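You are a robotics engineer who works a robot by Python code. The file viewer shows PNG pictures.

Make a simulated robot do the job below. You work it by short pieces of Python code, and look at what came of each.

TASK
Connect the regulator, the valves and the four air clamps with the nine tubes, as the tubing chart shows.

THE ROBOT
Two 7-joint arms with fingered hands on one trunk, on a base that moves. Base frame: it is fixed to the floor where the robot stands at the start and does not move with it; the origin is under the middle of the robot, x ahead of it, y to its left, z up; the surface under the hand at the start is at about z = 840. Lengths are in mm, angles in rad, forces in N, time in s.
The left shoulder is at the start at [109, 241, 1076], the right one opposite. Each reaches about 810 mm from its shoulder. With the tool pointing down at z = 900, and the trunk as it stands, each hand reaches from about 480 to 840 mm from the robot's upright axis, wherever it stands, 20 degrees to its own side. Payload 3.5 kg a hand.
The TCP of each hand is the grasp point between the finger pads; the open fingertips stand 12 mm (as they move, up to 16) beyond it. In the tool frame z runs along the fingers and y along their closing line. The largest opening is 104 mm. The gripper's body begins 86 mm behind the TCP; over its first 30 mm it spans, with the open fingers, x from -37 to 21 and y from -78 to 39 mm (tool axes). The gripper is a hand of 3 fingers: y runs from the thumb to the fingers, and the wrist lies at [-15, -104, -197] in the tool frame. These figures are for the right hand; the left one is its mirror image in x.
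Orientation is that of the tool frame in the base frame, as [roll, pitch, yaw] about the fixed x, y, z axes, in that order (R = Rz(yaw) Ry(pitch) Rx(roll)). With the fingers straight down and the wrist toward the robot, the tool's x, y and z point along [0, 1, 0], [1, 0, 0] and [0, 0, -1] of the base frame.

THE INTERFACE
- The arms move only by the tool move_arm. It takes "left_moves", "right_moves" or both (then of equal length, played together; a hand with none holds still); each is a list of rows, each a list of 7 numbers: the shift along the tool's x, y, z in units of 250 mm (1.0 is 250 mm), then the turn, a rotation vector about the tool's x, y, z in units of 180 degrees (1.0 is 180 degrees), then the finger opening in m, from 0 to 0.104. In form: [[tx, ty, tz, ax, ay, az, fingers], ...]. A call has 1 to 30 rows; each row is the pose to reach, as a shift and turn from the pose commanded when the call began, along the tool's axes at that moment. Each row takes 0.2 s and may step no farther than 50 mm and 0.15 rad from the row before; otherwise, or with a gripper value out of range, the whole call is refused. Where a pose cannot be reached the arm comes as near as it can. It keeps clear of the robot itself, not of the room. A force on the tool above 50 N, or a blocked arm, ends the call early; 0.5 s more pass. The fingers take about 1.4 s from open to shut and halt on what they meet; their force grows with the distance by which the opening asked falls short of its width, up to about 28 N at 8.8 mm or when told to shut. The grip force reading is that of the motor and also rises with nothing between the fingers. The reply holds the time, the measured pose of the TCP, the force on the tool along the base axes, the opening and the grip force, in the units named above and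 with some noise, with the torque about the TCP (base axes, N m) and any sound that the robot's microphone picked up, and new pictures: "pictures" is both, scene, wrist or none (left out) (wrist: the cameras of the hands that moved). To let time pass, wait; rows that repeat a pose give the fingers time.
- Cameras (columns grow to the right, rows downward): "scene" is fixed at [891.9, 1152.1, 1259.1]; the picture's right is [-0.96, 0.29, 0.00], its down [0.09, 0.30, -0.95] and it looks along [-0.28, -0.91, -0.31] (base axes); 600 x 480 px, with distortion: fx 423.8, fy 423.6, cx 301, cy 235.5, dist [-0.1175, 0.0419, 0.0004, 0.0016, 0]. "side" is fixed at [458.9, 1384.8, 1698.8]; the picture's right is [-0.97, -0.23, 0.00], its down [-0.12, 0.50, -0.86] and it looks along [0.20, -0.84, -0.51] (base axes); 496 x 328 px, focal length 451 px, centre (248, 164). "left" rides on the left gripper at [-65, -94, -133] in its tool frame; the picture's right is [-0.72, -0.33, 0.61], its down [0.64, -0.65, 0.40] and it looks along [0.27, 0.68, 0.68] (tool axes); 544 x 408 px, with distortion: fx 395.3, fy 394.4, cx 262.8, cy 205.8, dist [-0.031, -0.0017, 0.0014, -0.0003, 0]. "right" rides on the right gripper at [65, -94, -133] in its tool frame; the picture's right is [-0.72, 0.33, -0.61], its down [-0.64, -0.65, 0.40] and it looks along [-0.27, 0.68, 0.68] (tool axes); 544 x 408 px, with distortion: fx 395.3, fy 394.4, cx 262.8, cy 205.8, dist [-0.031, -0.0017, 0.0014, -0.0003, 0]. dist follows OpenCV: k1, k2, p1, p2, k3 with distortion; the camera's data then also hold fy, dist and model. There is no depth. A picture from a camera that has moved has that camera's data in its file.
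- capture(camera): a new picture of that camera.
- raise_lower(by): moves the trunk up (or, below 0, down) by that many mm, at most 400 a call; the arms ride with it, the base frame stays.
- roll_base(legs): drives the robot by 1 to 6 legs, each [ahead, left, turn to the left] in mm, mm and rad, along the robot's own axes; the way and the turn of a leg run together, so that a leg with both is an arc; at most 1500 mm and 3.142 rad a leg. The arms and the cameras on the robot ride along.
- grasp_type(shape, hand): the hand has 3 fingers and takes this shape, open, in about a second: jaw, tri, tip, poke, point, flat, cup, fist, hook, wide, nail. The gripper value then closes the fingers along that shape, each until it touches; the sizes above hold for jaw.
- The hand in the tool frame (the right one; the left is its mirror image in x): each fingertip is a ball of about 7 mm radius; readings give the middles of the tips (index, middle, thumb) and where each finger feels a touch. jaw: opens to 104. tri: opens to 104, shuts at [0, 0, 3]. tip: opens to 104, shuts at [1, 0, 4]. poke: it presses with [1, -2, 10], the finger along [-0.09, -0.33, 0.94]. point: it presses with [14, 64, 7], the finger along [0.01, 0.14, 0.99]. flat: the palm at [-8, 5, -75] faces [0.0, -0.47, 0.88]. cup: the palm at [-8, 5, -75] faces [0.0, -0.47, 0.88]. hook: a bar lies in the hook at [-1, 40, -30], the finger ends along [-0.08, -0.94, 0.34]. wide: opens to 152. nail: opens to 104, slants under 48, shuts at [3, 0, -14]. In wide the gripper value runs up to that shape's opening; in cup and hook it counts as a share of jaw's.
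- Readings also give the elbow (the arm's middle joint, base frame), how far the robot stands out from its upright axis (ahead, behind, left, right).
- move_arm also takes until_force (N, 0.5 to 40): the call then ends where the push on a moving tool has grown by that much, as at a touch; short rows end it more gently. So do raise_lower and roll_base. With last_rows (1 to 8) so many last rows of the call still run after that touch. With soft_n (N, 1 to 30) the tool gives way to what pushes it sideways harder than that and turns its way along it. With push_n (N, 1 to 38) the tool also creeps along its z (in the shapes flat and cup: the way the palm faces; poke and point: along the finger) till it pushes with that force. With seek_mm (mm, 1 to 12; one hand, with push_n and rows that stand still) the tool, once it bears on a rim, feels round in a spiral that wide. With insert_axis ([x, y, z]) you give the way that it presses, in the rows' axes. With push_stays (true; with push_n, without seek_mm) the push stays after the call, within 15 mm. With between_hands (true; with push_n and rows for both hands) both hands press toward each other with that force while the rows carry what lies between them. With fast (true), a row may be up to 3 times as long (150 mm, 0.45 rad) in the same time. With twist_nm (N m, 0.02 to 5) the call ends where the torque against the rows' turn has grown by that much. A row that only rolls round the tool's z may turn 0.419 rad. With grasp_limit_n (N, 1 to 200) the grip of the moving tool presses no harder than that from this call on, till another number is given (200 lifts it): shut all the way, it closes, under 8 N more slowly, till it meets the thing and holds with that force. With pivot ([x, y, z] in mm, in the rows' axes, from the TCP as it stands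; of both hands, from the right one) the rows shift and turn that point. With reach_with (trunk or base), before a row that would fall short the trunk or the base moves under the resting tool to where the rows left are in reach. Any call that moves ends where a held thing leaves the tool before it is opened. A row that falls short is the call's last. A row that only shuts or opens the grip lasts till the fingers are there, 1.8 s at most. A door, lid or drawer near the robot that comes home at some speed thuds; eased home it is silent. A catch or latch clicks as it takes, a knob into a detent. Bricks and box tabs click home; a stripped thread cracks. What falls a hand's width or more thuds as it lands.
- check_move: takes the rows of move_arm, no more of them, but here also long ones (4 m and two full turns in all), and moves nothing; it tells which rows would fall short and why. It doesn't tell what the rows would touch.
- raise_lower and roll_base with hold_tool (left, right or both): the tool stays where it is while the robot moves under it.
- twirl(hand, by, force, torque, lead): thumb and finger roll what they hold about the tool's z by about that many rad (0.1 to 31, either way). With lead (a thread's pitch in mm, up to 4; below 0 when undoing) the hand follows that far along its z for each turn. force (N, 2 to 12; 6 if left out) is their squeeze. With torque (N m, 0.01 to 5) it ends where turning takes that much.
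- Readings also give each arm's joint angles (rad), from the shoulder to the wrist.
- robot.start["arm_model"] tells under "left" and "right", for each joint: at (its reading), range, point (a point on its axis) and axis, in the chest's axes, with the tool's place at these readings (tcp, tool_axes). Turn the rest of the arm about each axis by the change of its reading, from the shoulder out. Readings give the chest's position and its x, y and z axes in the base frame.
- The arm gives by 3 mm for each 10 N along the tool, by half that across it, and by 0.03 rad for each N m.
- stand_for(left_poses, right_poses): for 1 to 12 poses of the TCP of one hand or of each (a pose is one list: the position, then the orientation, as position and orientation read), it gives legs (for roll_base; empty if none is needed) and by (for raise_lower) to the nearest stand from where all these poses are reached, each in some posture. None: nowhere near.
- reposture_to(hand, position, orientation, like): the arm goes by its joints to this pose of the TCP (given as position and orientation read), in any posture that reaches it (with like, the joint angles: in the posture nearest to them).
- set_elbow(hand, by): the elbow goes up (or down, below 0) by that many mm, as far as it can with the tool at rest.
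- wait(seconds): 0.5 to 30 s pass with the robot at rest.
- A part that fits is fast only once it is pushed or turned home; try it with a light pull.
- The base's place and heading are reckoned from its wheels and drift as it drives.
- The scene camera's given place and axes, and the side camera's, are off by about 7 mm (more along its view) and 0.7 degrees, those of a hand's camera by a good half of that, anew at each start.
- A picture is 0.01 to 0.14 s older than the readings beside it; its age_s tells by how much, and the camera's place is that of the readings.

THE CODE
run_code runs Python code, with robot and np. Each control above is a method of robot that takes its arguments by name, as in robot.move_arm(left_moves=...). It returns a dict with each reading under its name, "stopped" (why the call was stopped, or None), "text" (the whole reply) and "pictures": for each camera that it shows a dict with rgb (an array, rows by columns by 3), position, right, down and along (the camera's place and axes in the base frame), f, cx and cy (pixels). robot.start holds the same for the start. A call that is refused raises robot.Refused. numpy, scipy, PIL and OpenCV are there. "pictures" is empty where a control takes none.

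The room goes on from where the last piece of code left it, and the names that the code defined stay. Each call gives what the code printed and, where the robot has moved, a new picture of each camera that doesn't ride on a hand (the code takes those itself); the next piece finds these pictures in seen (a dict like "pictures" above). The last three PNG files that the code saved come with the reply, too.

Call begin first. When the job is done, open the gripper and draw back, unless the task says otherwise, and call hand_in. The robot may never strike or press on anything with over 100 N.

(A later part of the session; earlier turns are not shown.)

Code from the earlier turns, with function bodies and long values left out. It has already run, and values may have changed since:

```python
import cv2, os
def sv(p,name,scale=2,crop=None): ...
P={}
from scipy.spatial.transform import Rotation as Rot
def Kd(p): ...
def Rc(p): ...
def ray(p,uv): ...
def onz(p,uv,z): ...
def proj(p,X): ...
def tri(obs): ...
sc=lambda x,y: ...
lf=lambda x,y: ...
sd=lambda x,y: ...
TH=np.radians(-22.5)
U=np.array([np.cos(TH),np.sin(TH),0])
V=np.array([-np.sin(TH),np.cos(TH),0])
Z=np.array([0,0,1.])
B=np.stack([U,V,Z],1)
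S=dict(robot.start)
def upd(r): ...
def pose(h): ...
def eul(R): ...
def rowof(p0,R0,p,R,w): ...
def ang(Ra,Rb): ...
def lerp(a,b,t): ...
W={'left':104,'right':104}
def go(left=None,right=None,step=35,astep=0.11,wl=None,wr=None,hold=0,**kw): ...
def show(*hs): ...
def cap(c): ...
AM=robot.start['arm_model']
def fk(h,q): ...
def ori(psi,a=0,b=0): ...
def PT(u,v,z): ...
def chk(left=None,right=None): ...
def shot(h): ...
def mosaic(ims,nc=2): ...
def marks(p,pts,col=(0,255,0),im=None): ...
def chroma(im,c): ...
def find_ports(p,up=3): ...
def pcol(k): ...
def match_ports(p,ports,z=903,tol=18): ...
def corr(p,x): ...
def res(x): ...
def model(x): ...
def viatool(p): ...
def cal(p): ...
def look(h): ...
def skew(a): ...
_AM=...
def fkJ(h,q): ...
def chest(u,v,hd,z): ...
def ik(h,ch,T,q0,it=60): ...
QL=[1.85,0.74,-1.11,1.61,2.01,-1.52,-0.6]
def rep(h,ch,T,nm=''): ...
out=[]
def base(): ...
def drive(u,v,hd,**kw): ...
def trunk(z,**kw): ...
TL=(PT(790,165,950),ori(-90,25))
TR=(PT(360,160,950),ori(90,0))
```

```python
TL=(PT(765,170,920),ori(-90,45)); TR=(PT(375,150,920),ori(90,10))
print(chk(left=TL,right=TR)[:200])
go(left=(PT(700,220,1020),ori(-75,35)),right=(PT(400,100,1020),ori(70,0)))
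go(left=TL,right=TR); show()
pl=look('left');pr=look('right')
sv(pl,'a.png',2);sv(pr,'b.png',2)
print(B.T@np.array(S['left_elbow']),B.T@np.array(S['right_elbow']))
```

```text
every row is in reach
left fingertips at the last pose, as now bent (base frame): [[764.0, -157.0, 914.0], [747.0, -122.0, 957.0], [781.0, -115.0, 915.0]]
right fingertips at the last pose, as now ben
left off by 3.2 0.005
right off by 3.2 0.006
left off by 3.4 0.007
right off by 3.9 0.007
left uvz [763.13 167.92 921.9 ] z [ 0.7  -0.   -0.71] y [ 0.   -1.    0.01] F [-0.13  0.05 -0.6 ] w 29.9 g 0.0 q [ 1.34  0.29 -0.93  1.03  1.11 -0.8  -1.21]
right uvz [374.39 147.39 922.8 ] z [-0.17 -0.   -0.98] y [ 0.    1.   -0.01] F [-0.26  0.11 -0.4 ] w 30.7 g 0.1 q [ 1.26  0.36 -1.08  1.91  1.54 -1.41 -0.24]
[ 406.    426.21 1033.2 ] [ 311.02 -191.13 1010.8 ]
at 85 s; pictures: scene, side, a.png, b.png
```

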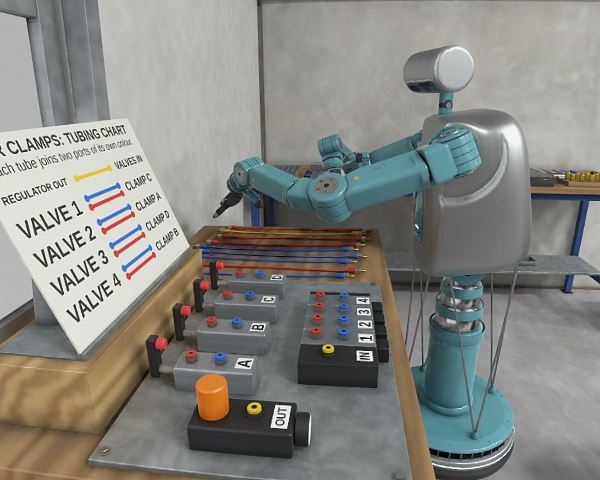

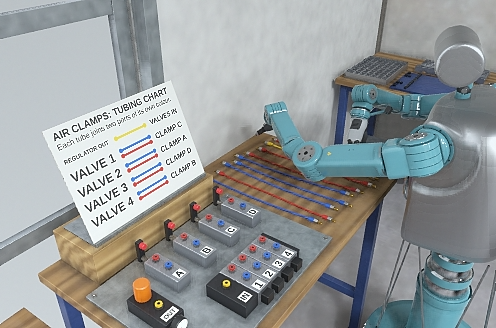

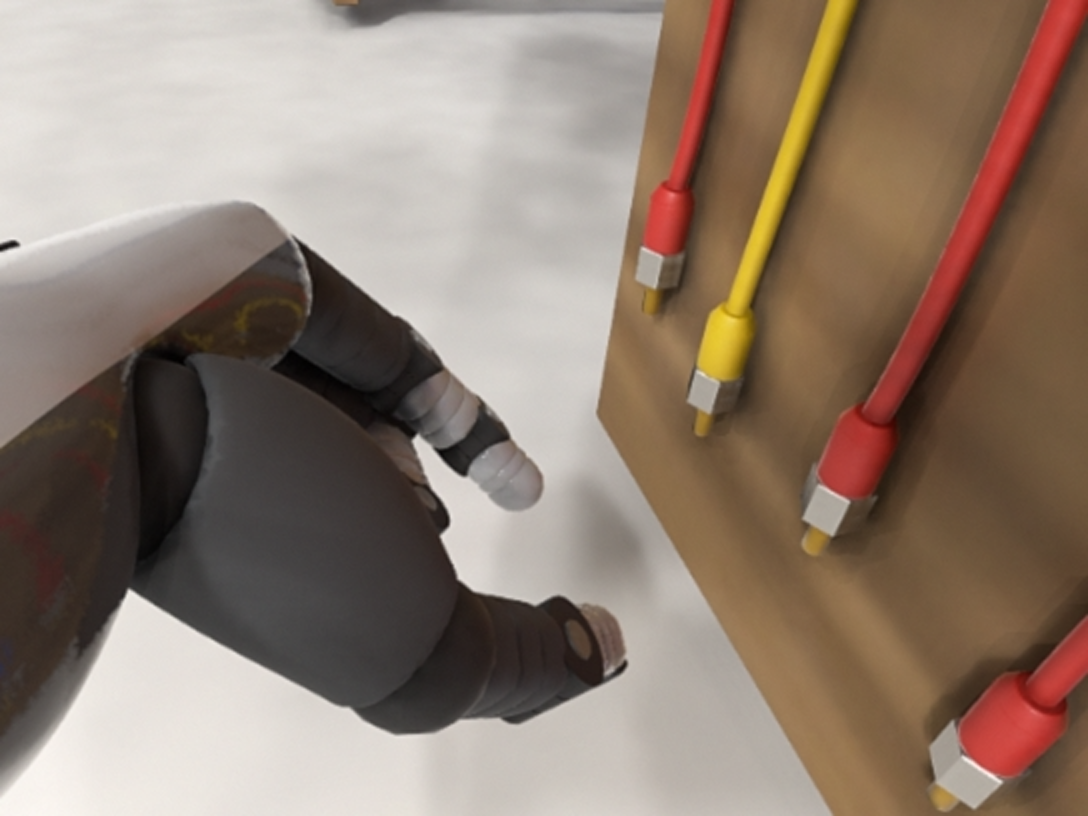

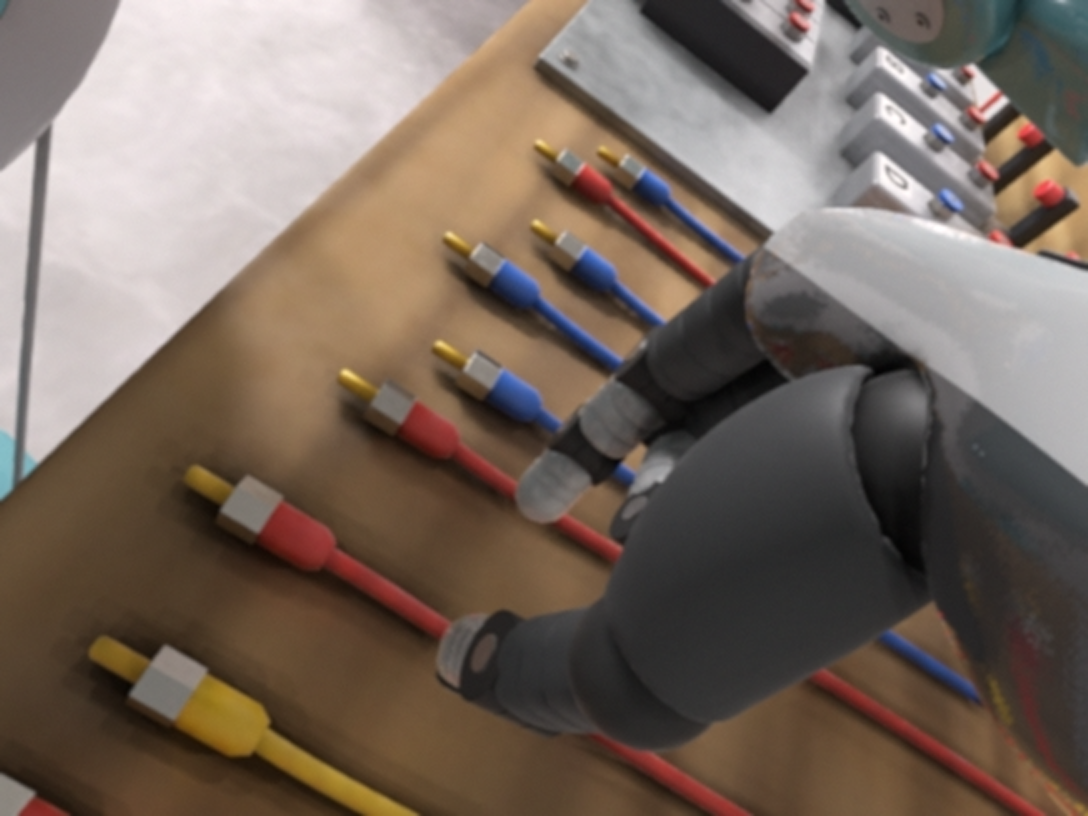

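```python
go(left=(PT(790,160,900),ori(-100,35)),right=(PT(350,140,900),ori(90,25)))
pl2=look('left');pr2=look('right')
def ortho(p,cu,cv,z,hu=45,hv=25,s=8,grid=True):
    us=cu+(np.arange(2*hu*s)+.5)/s-hu; vs=cv+hv-(np.arange(2*hv*s)+.5)/s
    UU,VV=np.meshgrid(us,vs); X=np.stack([UU,VV,np.full_like(UU,z)],-1).reshape(-1,3)@B.T
    uv=projf(p,X).astype(np.float32).reshape(*UU.shape,2)
    im=cv2.remap(p['rgb'].astype(np.uint8),uv[...,0],uv[...,1],cv2.INTER_CUBIC)
    if grid:
        for a in range(int(np.ceil((cu-hu)/10))*10,int(cu+hu),10):
            x=int((a-cu+hu)*s); im[:,x]=im[:,x]//2+np.array([0,100,0],np.uint8); cv2.putText(im,str(a),(x+2,12),0,0.4,(255,255,255),1)
        for a in range(int(np.ceil((cv-hv)/10))*10,int(cv+hv),10):
            y=min(int((cv+hv-a)*s),im.shape[0]-1); im[y]=im[y]//2+np.array([0,100,0],np.uint8); cv2.putText(im,str(a),(2,y-2),0,0.4,(255,255,255),1)
    return im
def projf(p,X):
    K,d=Kd(p);Y=(np.asarray(X,float).reshape(-1,3)-p['position'])@Rc(p)
    z=np.maximum(Y[:,2],1e-3);x=Y[:,0]/z;y=Y[:,1]/z;r2=np.minimum(x*x+y*y,4)
    f=1+d[0]*r2+d[1]*r2*r2
    return np.stack([K[0,0]*(x*f+2*d[2]*x*y+d[3]*(r2+2*x*x))+K[0,2],K[1,1]*(y*f+d[2]*(r2+2*y*y)+2*d[3]*x*y)+K[1,2]],1)
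print(B.T@onz(pl,lf(850,470),848),B.T@onz(pr,lf(270,520),848))
sv(mosaic([ortho(pl,765,160,848),ortho(pl2,765,160,848),ortho(pr,325,155,848),ortho(pr2,325,155,848)]),'a.png',1)
sv(mosaic([pl2,pr2]),'b.png',1.5)
```

```text
left off by 10.2 0.073
[752.09 172.94 848.  ] [321.55 161.67 848.  ]
at 87 s; pictures: scene, side, a.png, b.png
```

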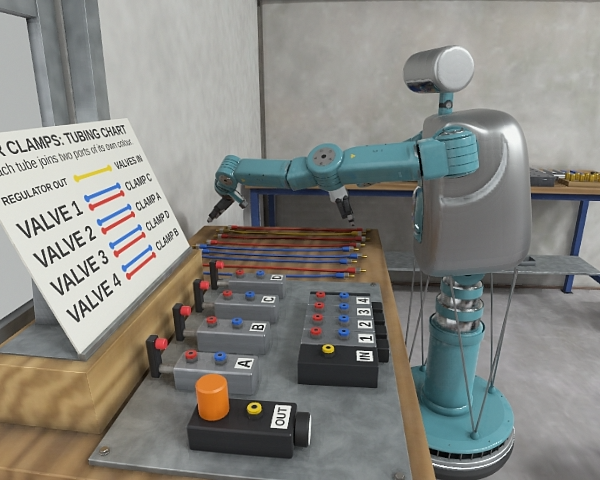

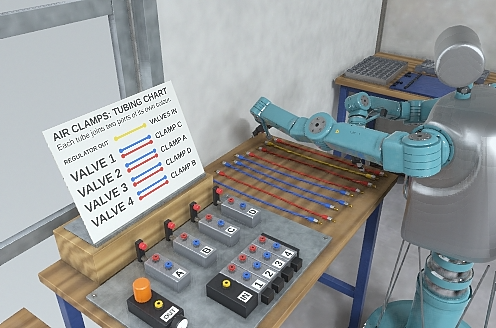

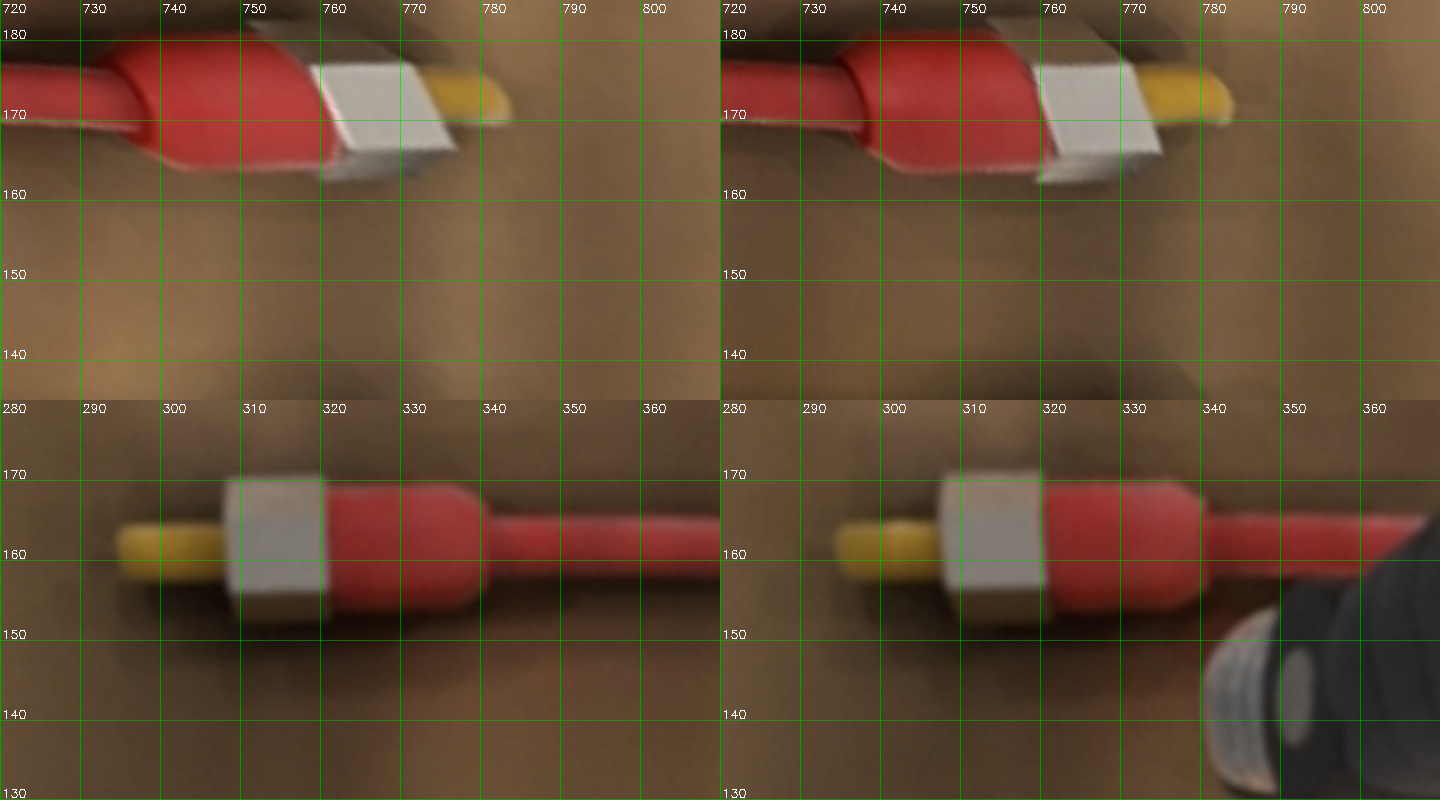

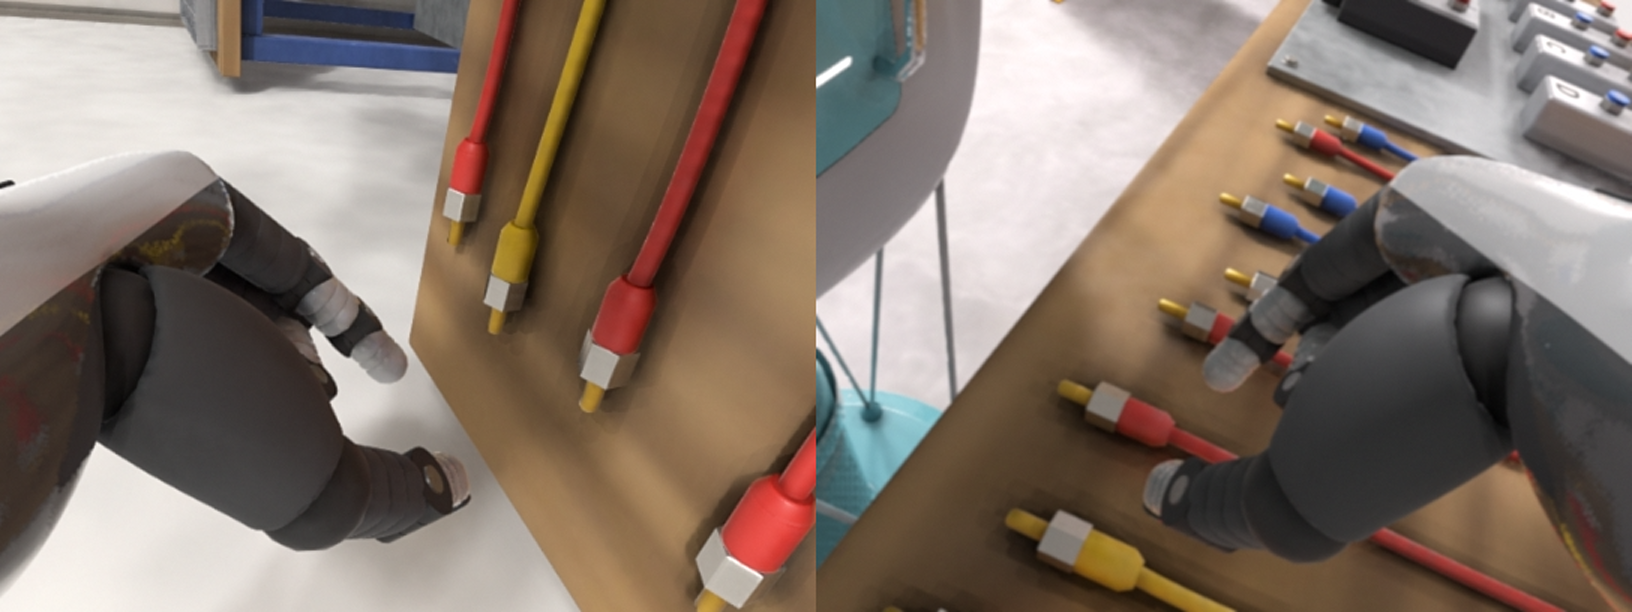

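```python
go(left=(PT(750,173,890),ori(-90,45)),right=(PT(330,161,890),ori(90,45)))
for w in (26,22,18,14,10,26):
    upd(robot.move_arm(left_moves=[[0,0,0,0,0,0,w/1000]]*4,right_moves=[[0,0,0,0,0,0,w/1000]]*4))
    print(w,S['left_width'],S['left_fingertips'][::2],S['left_grip_force'],'|',S['right_width'],S['right_fingertips'][::2],S['right_grip_force'])
W['left']=W['right']=26
show(); print(S['text'])
```

```text
26 27.5 [[0.2, 19.4, 4.0], [0.8, -20.8, 3.5]] 0.1 | 24.8 [[-0.2, 20.5, 3.6], [0.1, -21.1, 3.0]] 0.1
22 22.3 [[-0.7, 18.2, 3.7], [-0.1, -18.7, 3.2]] 0.0 | 21.9 [[0.3, 17.6, 4.5], [0.0, -18.8, 3.3]] 0.0
18 15.9 [[0.5, 14.9, 3.5], [0.0, -17.0, 3.3]] 0.1 | 18.9 [[1.0, 16.0, 4.0], [0.0, -17.2, 3.5]] 0.1
14 15.5 [[0.4, 14.2, 3.4], [0.0, -15.0, 3.4]] 0.1 | 15.0 [[-0.2, 14.4, 3.9], [0.0, -15.3, 2.9]] 0.1
10 11.4 [[-0.5, 11.0, 4.1], [-0.4, -13.0, 3.4]] 0.1 | 7.9 [[1.1, 12.5, 4.3], [-0.9, -12.8, 2.8]] 0.1
26 27.5 [[-0.1, 19.8, 3.3], [0.1, -20.8, 2.8]] 0.0 | 23.5 [[0.8, 19.5, 4.6], [-0.4, -20.3, 2.3]] 0.0
left uvz [747.94 173.75 888.3 ] z [ 0.71 -0.01 -0.71] y [ 0.   -1.    0.01] F [ 0.08 -0.18 -0.8 ] w 27.5 g 0.0 q [ 1.28  0.35 -1.    1.11  1.11 -0.73 -1.15]
right uvz [331.98 161.21 890.6 ] z [-0.71 -0.   -0.71] y [-0.  1. -0.] F [ 0.21 -0.24 -0.7 ] w 23.5 g 0.0 q [ 1.13  0.23 -1.1   1.53  1.88 -1.54 -0.25]
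time: 96.8
left_position: [757.5, -125.7, 888.3]
left_orientation: [3.13, -0.783, -0.384]
left_contact_force: [0.0, -0.2, -0.8]
left_mean force: [0.06, 0.04, -0.15]
left_ft_torque: [-0.02, -0.03, 0.02]
left_width: 27.5
left_grip_force: 0.0
left_shape: tip
left_fingertips: [[-0.1, 19.8, 3.3], [9.7, -3.9, -47.0], [0.1, -20.8, 2.8]]
left_joint angles: [1.283, 0.346, -1.004, 1.114, 1.108, -0.726, -1.154]
left_elbow: [534.9, 261.1, 1020.3]
right_position: [368.4, 21.9, 890.6]
right_orientation: [-3.139, -0.786, 2.748]
right_contact_force: [0.1, -0.3, -0.7]
right_mean force: [0.02, -0.12, 0.21]
right_ft_torque: [0.01, 0.0, 0.01]
right_width: 23.5
right_grip_force: 0.0
right_shape: tip
right_fingertips: [[0.8, 19.5, 4.6], [-10.0, -2.8, -47.2], [-0.4, -20.3, 2.3]]
right_joint angles: [1.129, 0.234, -1.101, 1.531, 1.878, -1.543, -0.248]
right_elbow: [220.1, -256.2, 977.2]
left joints allow a turn about the tool's z of: [0.873, -1.396]
right joints allow a turn about the tool's z of: [2.967, -1.047]
trunk travel left (down, up): [-236.0, 518.0]
robot x, y, heading: [71.6, 162.0, -0.522]
stands out: [754.0, 240.0, 398.0, 356.0]
chest position: [129.2, 126.1, 1141.8]
chest axes: [[0.8523, -0.4897, -0.1837], [0.4982, 0.8671, 0.0], [0.1593, -0.0915, 0.983]]
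at 97 s; pictures: scene, side
```

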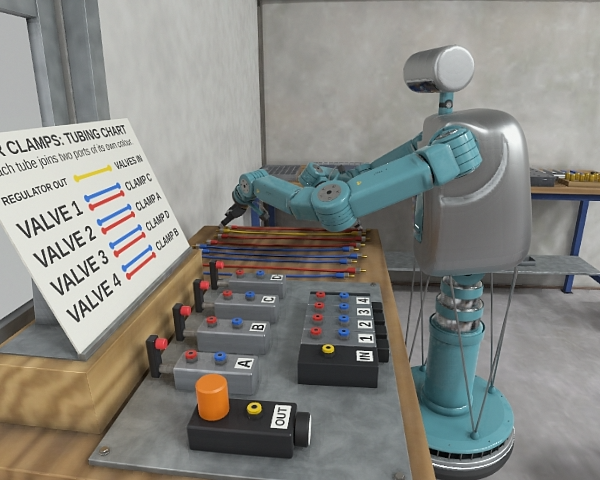

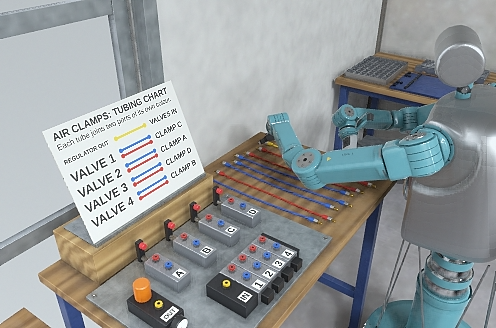

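```python
PIN=np.array([0,-0.4,3.5])
def at(X,R,off=PIN): return (np.array(X,float)-R@off,R)
def fine(h,T,n=2,tol=0.8,**kw):
    for i in range(n+1):
        p,R=pose(h)
        if i and np.linalg.norm(p-T[0])<tol and ang(R,T[1])<0.006: break
        r=go(**{h:T},**kw)
        if r['stopped']: return r
def shift(h,d,n=1,w=None,hold=0,**kw):
    p,R=pose(h)
    if w is not None: W[h]=w
    d=np.array(d,float)
    rows=[rowof(p,R,p+d*(i+1)/n,R,W[h]) for i in range(n)]
    rows+=[rows[-1]]*hold
    r=upd(robot.move_arm(**{h+'_moves':rows},**kw)); return r
def pin(h):
    p,R=pose(h); return B.T@(p+R@PIN)
fine('right',at(PT(326.5,162,862),ori(90,45)))
print(pin('right'))
p1=look('right')
r=shift('right',[0,0,-20],n=20,until_force=2)
print(r['text']); print(pin('right'))
p2=look('right')
sv(mosaic([p1,p2]),'a.png',1.5)
```

```text
[327.   162.15 862.03]
time: 101.6
left_position: [757.4, -125.7, 888.3]
left_orientation: [3.13, -0.783, -0.384]
left_contact_force: [0.5, -0.5, 0.6]
left_ft_torque: [-0.03, 0.04, -0.02]
left_width: 27.5
left_grip_force: 0.0
left_shape: tip
left_fingertips: [[-0.1, 19.8, 3.3], [9.7, -3.9, -47.0], [0.1, -20.8, 2.8]]
left_joint angles: [1.283, 0.346, -1.004, 1.114, 1.108, -0.726, -1.154]
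left_elbow: [534.9, 261.1, 1020.3]
right_position: [365.9, 24.7, 852.0]
right_orientation: [-3.139, -0.786, 2.748]
right_contact_force: [0.8, -0.3, 0.7]
right_ft_torque: [-0.06, 0.01, 0.02]
right_width: 23.6
right_grip_force: 0.1
right_shape: tip
right_fingertips: [[0.8, 19.5, 4.6], [-10.0, -2.8, -47.2], [1.3, -21.2, 2.8]]
right_touch: [-, -, [-4.4, -22.8, 12.1]]
right_joint angles: [1.072, 0.227, -1.129, 1.475, 1.829, -1.522, -0.332]
right_elbow: [213.4, -249.2, 957.5]
right joints allow a turn about the tool's z of: [2.967, -1.047]
trunk travel left (down, up): [-237.0, 517.0]
robot x, y, heading: [71.6, 162.0, -0.522]
stands out: [754.0, 240.0, 398.0, 354.0]
chest position: [129.2, 126.1, 1141.8]
chest axes: [[0.8523, -0.4897, -0.1837], [0.4982, 0.8671, 0.0], [0.1593, -0.0915, 0.983]]
stopped in row 14 (right hand): the force on the tool changed by as much as was asked; the commanded pose now lies on the row's line, as far along as the tool got
[326.12 162.44 849.53]
at 102 s; pictures: scene, side, a.png
```

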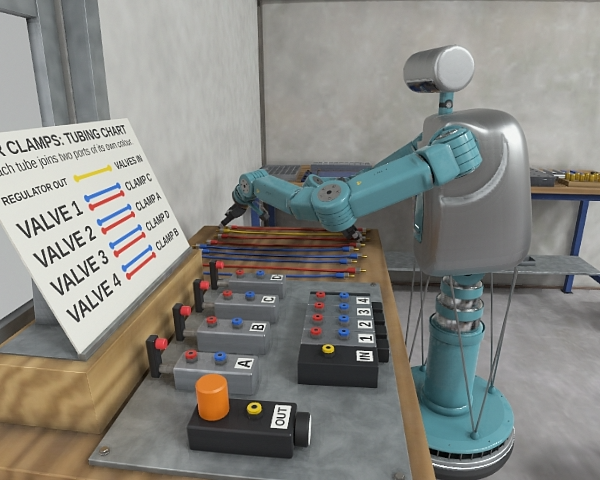

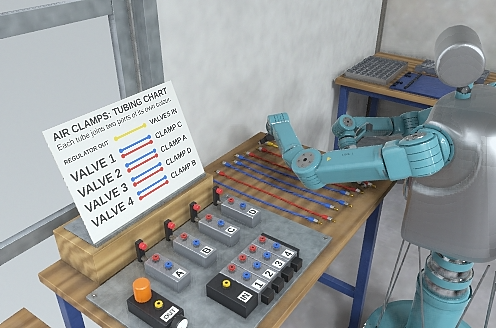

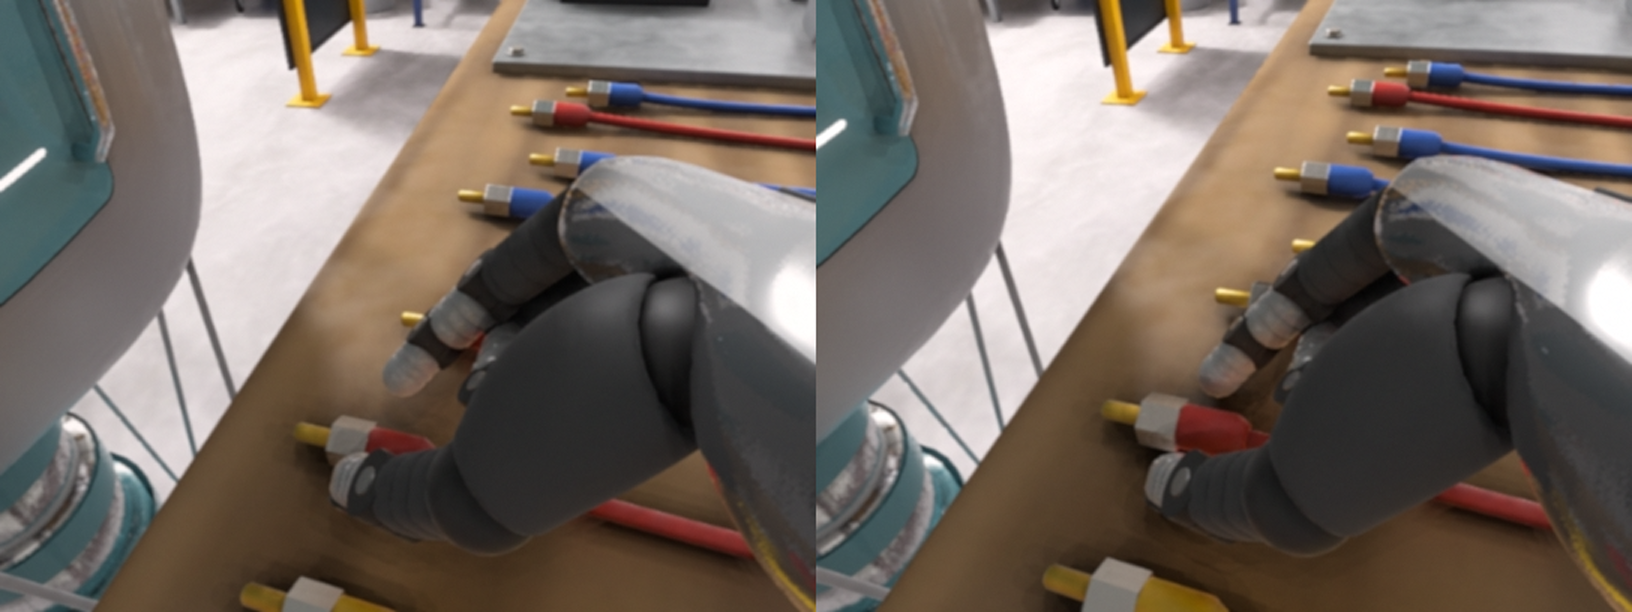

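```python
def st(h):
    print(h,'pin',pin(h),'F',B.T@np.array(S[h+'_contact_force']),'w',S[h+'_width'],'g',S[h+'_grip_force'],'tips',S[h+'_fingertips'][::2],'touch',S.get(h+'_touch'))
def upd(r):
    for h in ('left','right'):
        if h+'_position' in r: S.pop(h+'_touch',None)
    for k,v in r.items():
        if k!='pictures': S[k]=v
    t=r.get('text','')
    for l in t.split('\n'):
        if 'sound' in l or 'heard' in l or 'click' in l or 'thud' in l: print('>>',l)
    return r
r=shift('right',[0,0,0],w=0,hold=3); st('right'); print(r['stopped'])
p1=look('right')
fine('left',at(PT(751,172.3,862),ori(-90,45))); st('left')
p2=look('left')
r=shift('left',[0,0,-16],n=16,until_force=2); st('left'); print(r['stopped'])
p3=look('left')
sv(mosaic([p1,p2,p3]),'a.png',1.3)
```

```text
right pin [325.99 162.5  850.03] F [-0.52  0.22  4.3 ] w 3.1 g 27.5 tips [[1.1, 7.6, 3.8], [1.4, -13.5, 2.9]] touch [[0.3, 4.4, 5.5], None, [-0.7, -9.4, 4.2]]
None
left pin [750.2  172.88 861.54] F [-0.94 -0.61 -0.3 ] w 27.5 g 0.2 tips [[-0.1, 19.8, 3.3], [0.1, -20.8, 2.8]] touch None
left pin [750.66 170.46 847.64] F [ 0.09 -1.26  1.4 ] w 27.7 g 0.0 tips [[-0.1, 19.8, 3.3], [1.3, -21.0, 2.0]] touch [[-2.7, 22.2, 11.6], None, [-2.2, -24.3, 11.9]]
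None
at 111 s; pictures: scene, side, a.png
```

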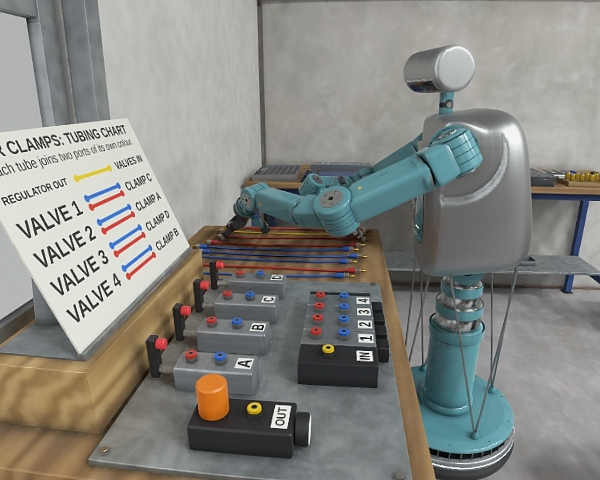

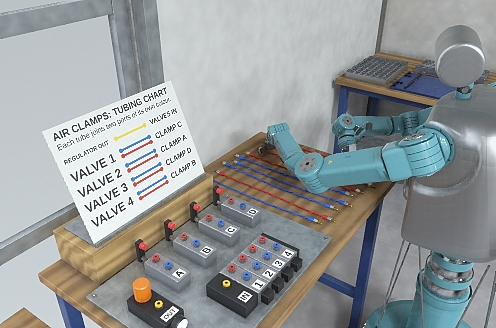

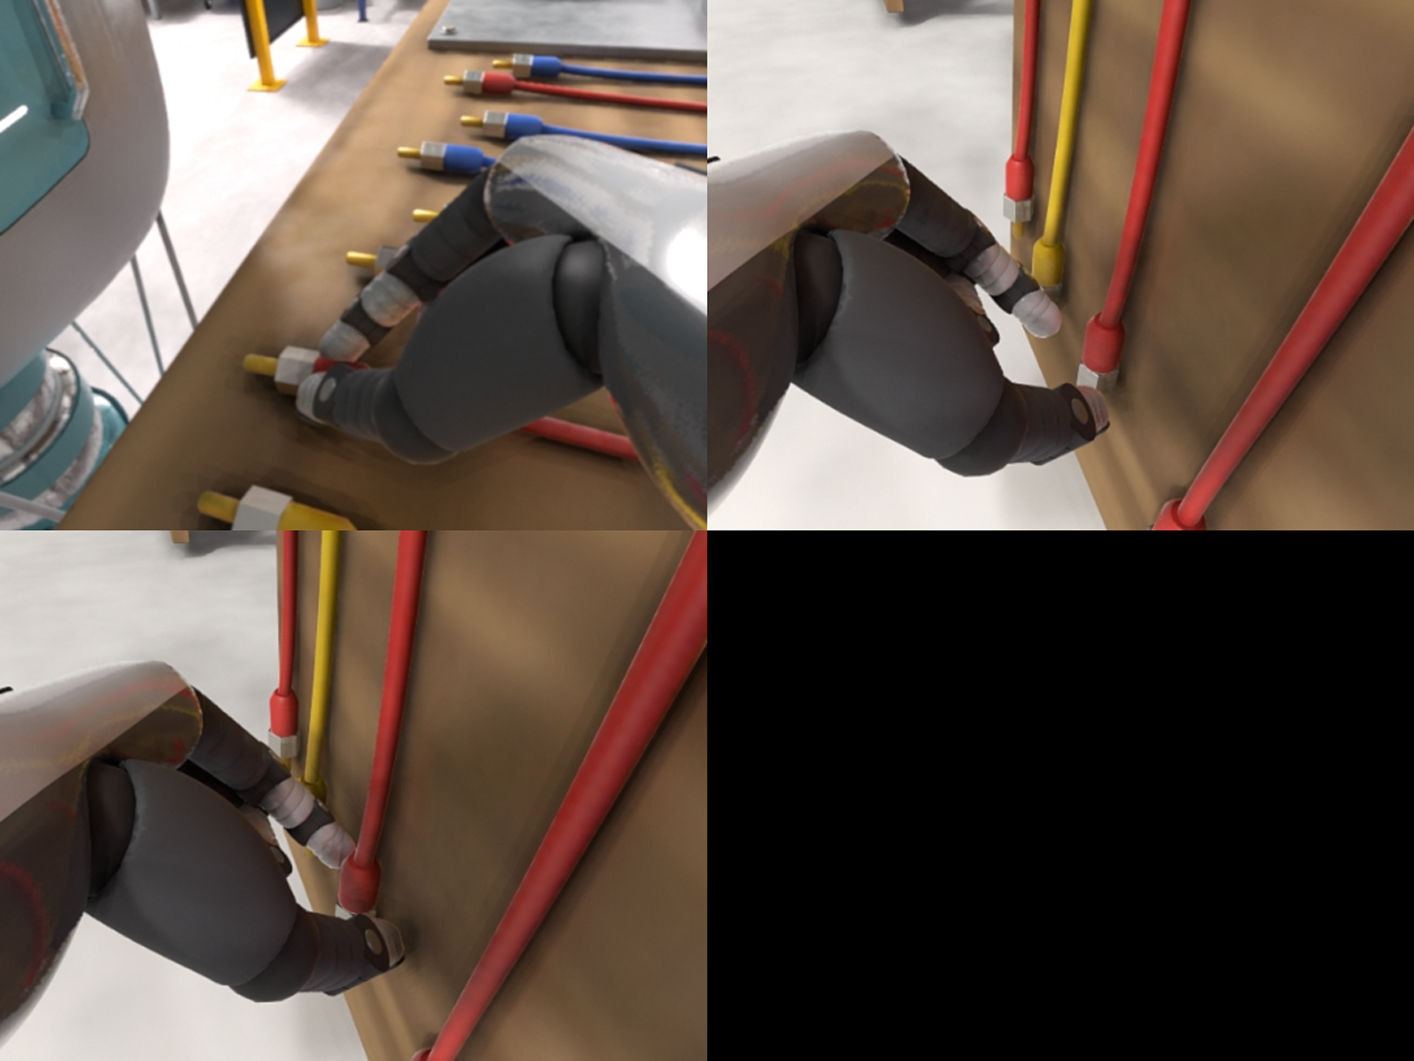

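```python
shift('left',V*1.2+Z*0.5); st('left')
r=shift('left',[0,0,0],w=0,hold=3); st('left'); print(r['stopped'])
p1=look('left')
GR={h:pose(h) for h in ('left','right')}
def both(dl,dr,**kw):
    (pl_,Rl),(pr_,Rr)=pose('left'),pose('right')
    return go(left=(pl_+np.array(dl,float),Rl),right=(pr_+np.array(dr,float),Rr),**kw)
both(Z*15-U*1,Z*15+U*1,step=5); st('left');st('right')
both(Z*70-U*8,Z*70+U*8,step=15); st('left');st('right')
p2=look('left');p3=look('right')
sv(mosaic([p1,p2,p3,cap('scene')['rgb'][72:480,:544]]),'a.png',1.3)
```

```text
left pin [750.16 173.51 848.35] F [ 1.01 -0.34  1.9 ] w 26.5 g 0.1 tips [[-0.8, 19.9, 4.0], [-0.4, -21.3, 3.8]] touch [[-3.9, 21.1, 11.7], None, [-2.9, -24.4, 12.2]]
left pin [750.38 174.03 848.15] F [ 1.08 -0.53  2.  ] w 9.4 g 28.1 tips [[0.9, 12.6, 4.4], [0.2, -9.5, 3.3]] touch [[-1.0, 9.2, 3.2], None, [-1.2, -4.1, 2.6]]
None
STOPPED: stopped in row 4 (right hand): the held thing left the tool; the commanded pose is now the measured one
left off by 9.7 0.004
right off by 12.8 0.006
left pin [751.99 174.05 853.94] F [-0.22 -0.52 -0.6 ] w 9.3 g 11.9 tips [[0.2, 12.8, 4.2], [-0.4, -10.2, 2.9]] touch [[-0.6, 8.5, 4.9], None, [-0.3, -5.6, 4.0]]
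right pin [325.86 163.85 857.13] F [0.74 0.31 0.2 ] w 0.0 g 11.5 tips [[3.0, 3.8, 3.7], [7.4, -5.2, 1.8]] touch None
left pin [743.52 174.12 922.04] F [-0.35 -0.47  0.6 ] w 9.3 g 12.7 tips [[0.2, 12.8, 4.2], [-0.4, -10.2, 2.9]] touch [[-0.6, 8.8, 3.4], None, [0.7, -4.9, 3.8]]
right pin [333.03 162.49 926.42] F [-0.52 -0.32  0.  ] w 0.0 g 23.5 tips [[1.5, 2.3, 3.4], [8.8, -3.3, 0.8]] touch None
at 118 s; pictures: scene, side, a.png
```

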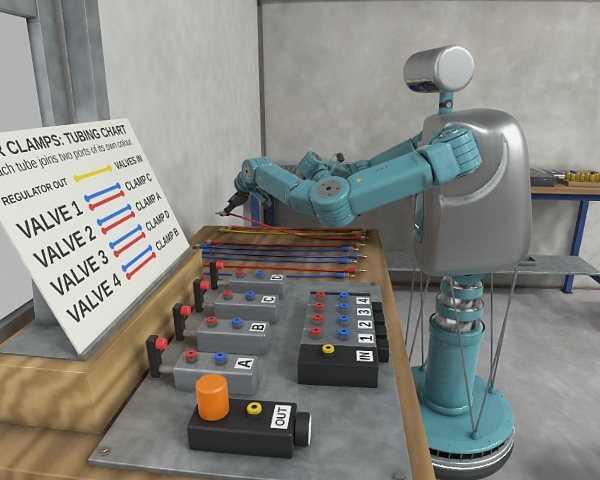

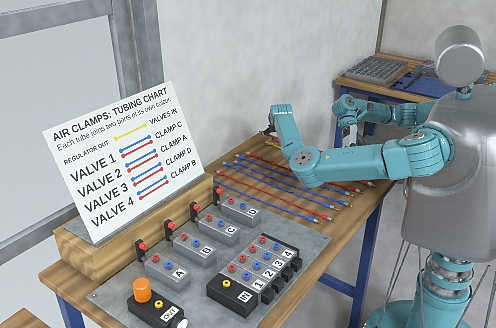

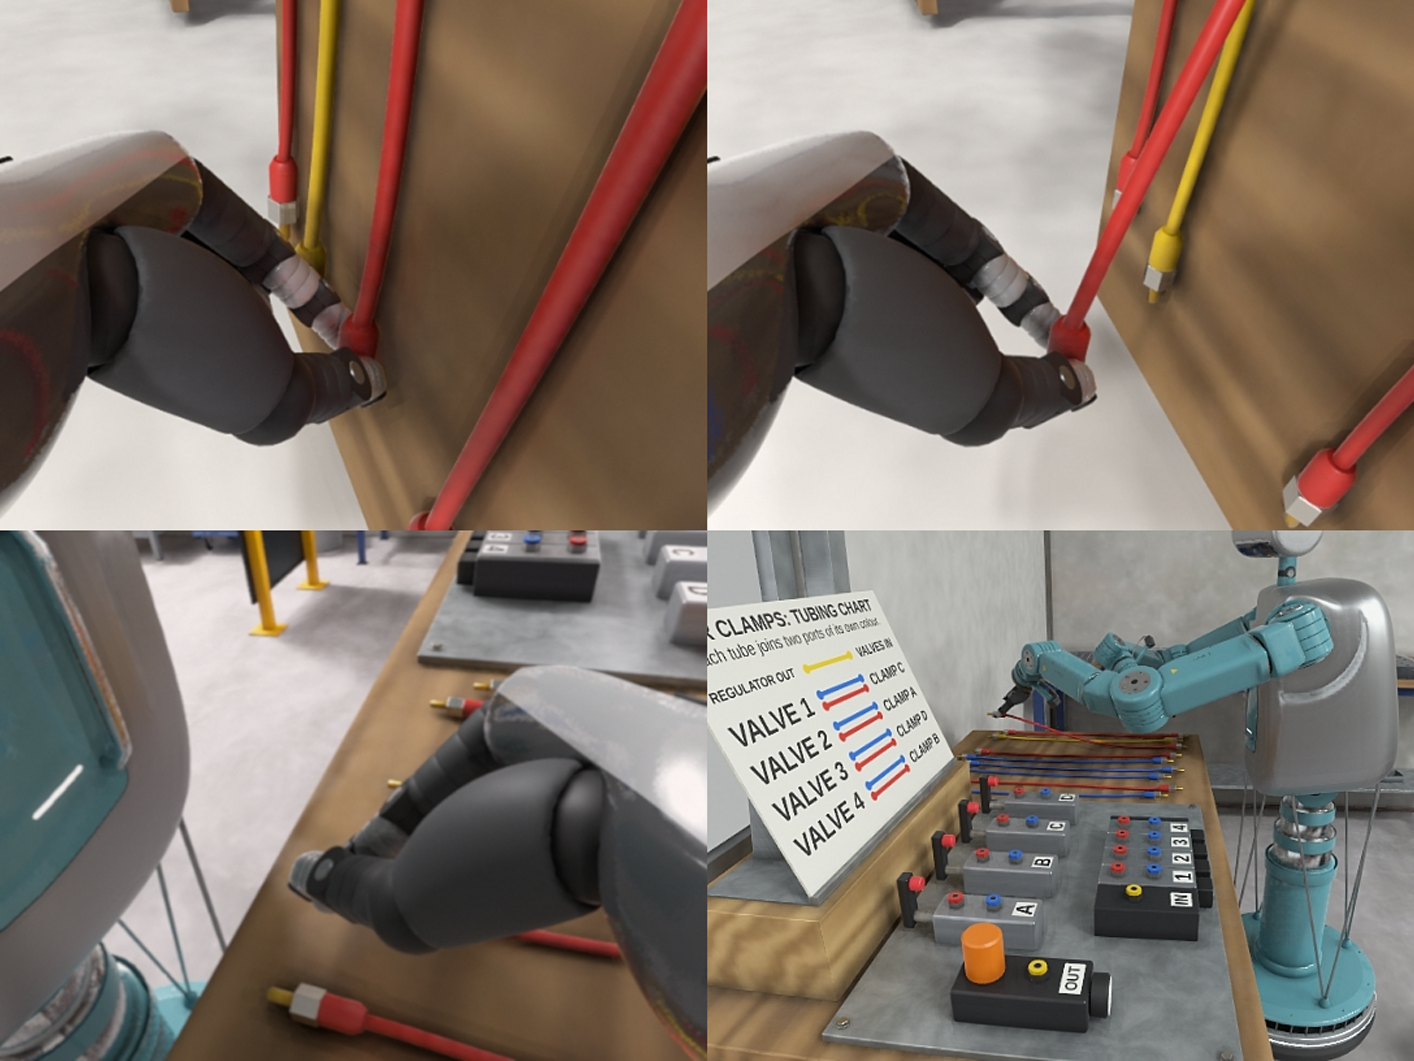

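```python
ps=cap('scene');pd=cap('side')
a=cv2.resize(ps['rgb'][180:260,190:390].astype(np.uint8),None,fx=6,fy=6,interpolation=cv2.INTER_CUBIC)
b=cv2.resize(pd['rgb'][100:190,230:380].astype(np.uint8),None,fx=8,fy=8,interpolation=cv2.INTER_CUBIC)
sv(np.vstack([a,b]),'a.png',1)
c=[cv2.resize(p['rgb'][170:350,200:360].astype(np.uint8),None,fx=4,fy=4,interpolation=cv2.INTER_CUBIC) for p in (p1,p2)]
sv(np.hstack(c),'b.png',1)
```

```text
at 118 s; pictures: a.png, b.png
```

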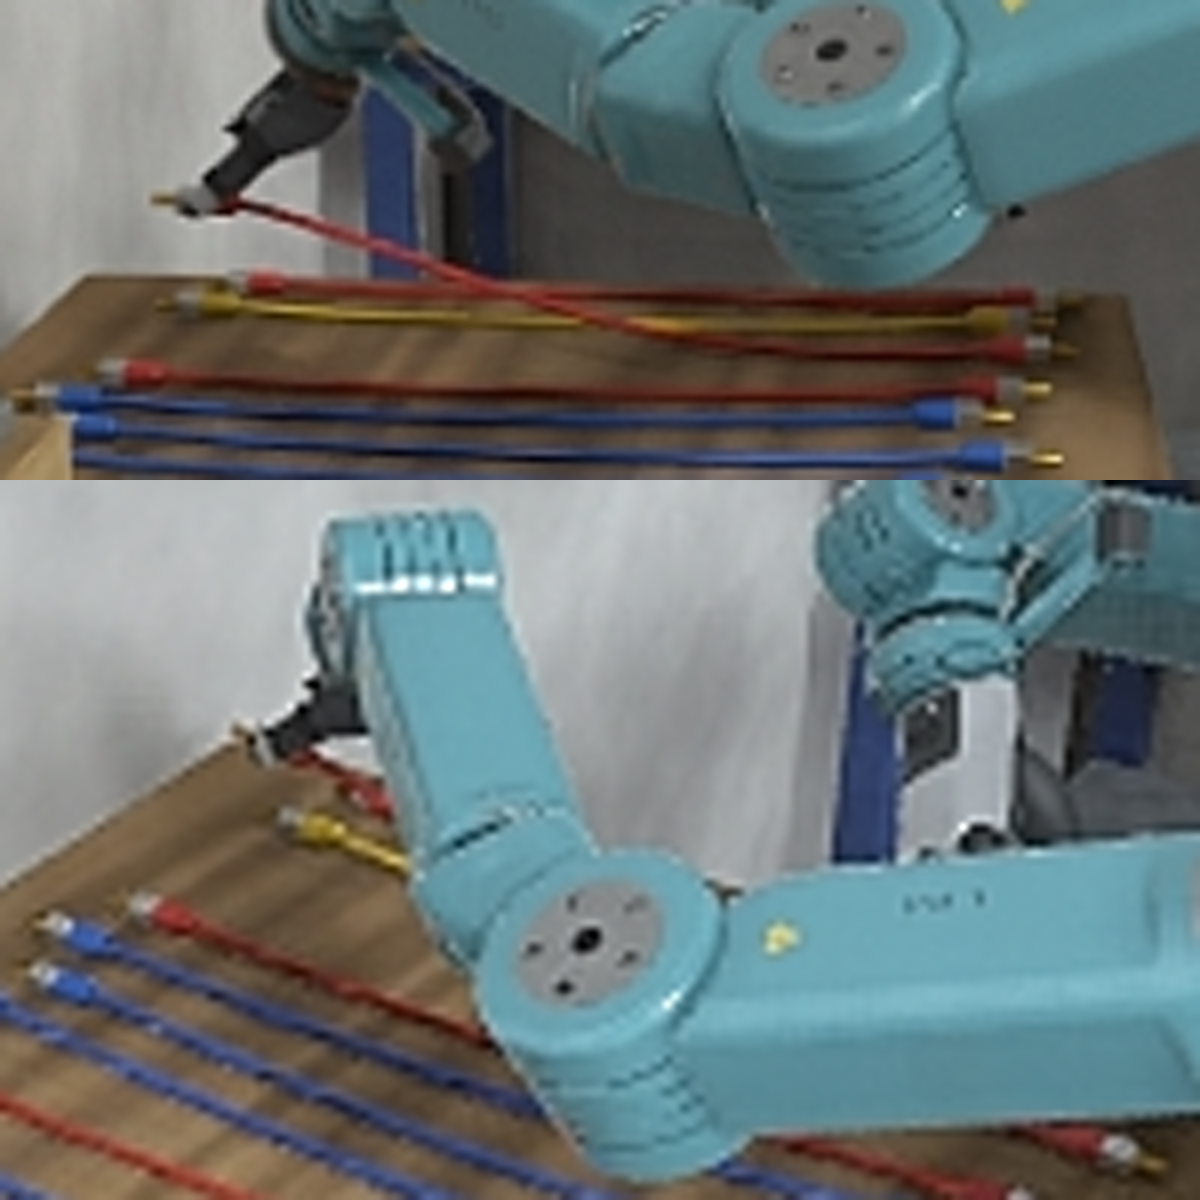

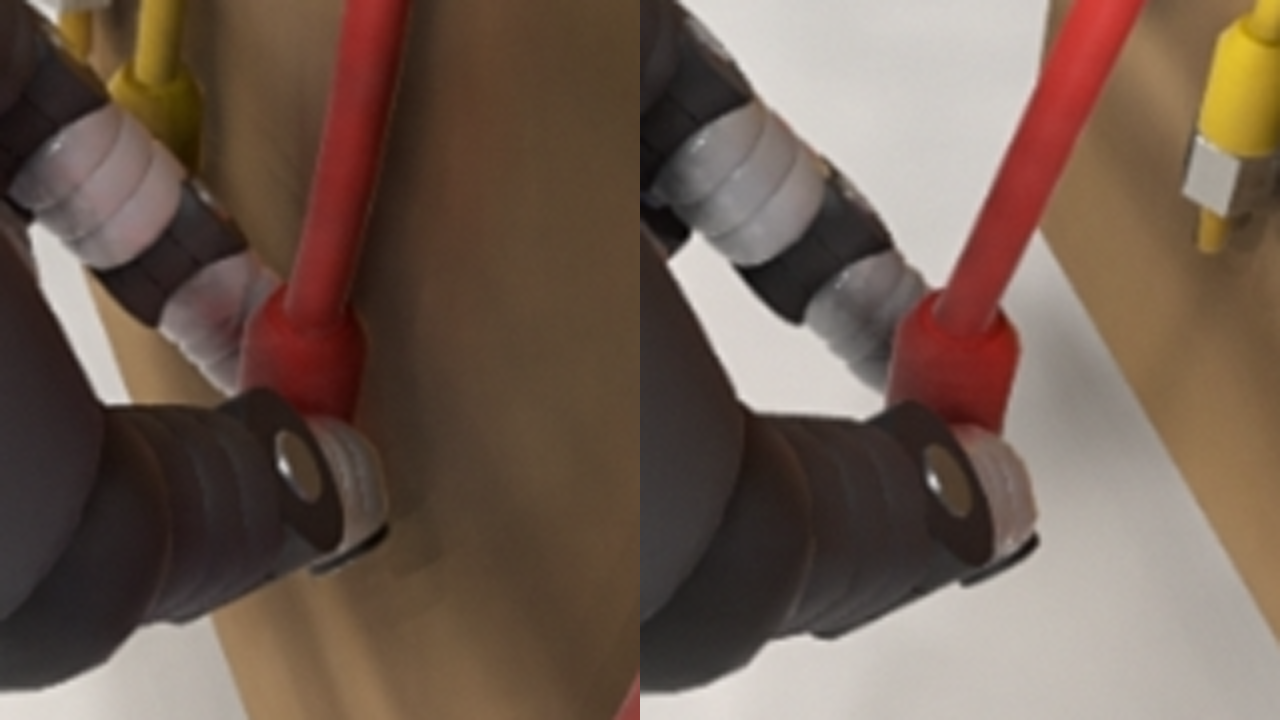

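```python
go(right=(PT(360,150,905),ori(90,20)),wr=26)
pr=look('right')
sv(np.vstack([ortho(pr,325,160,847.5),cv2.resize(pr['rgb'].astype(np.uint8),(720,540))]),'a.png',1)
st('left')
```

```text
left pin [743.39 174.17 922.14] F [ 0.35  0.47 -1.3 ] w 9.4 g 12.9 tips [[0.2, 12.8, 4.2], [-1.1, -10.1, 3.5]] touch [[-0.7, 8.6, 4.5], None, [-0.6, -5.7, 3.8]]
at 120 s; pictures: scene, side, a.png
```

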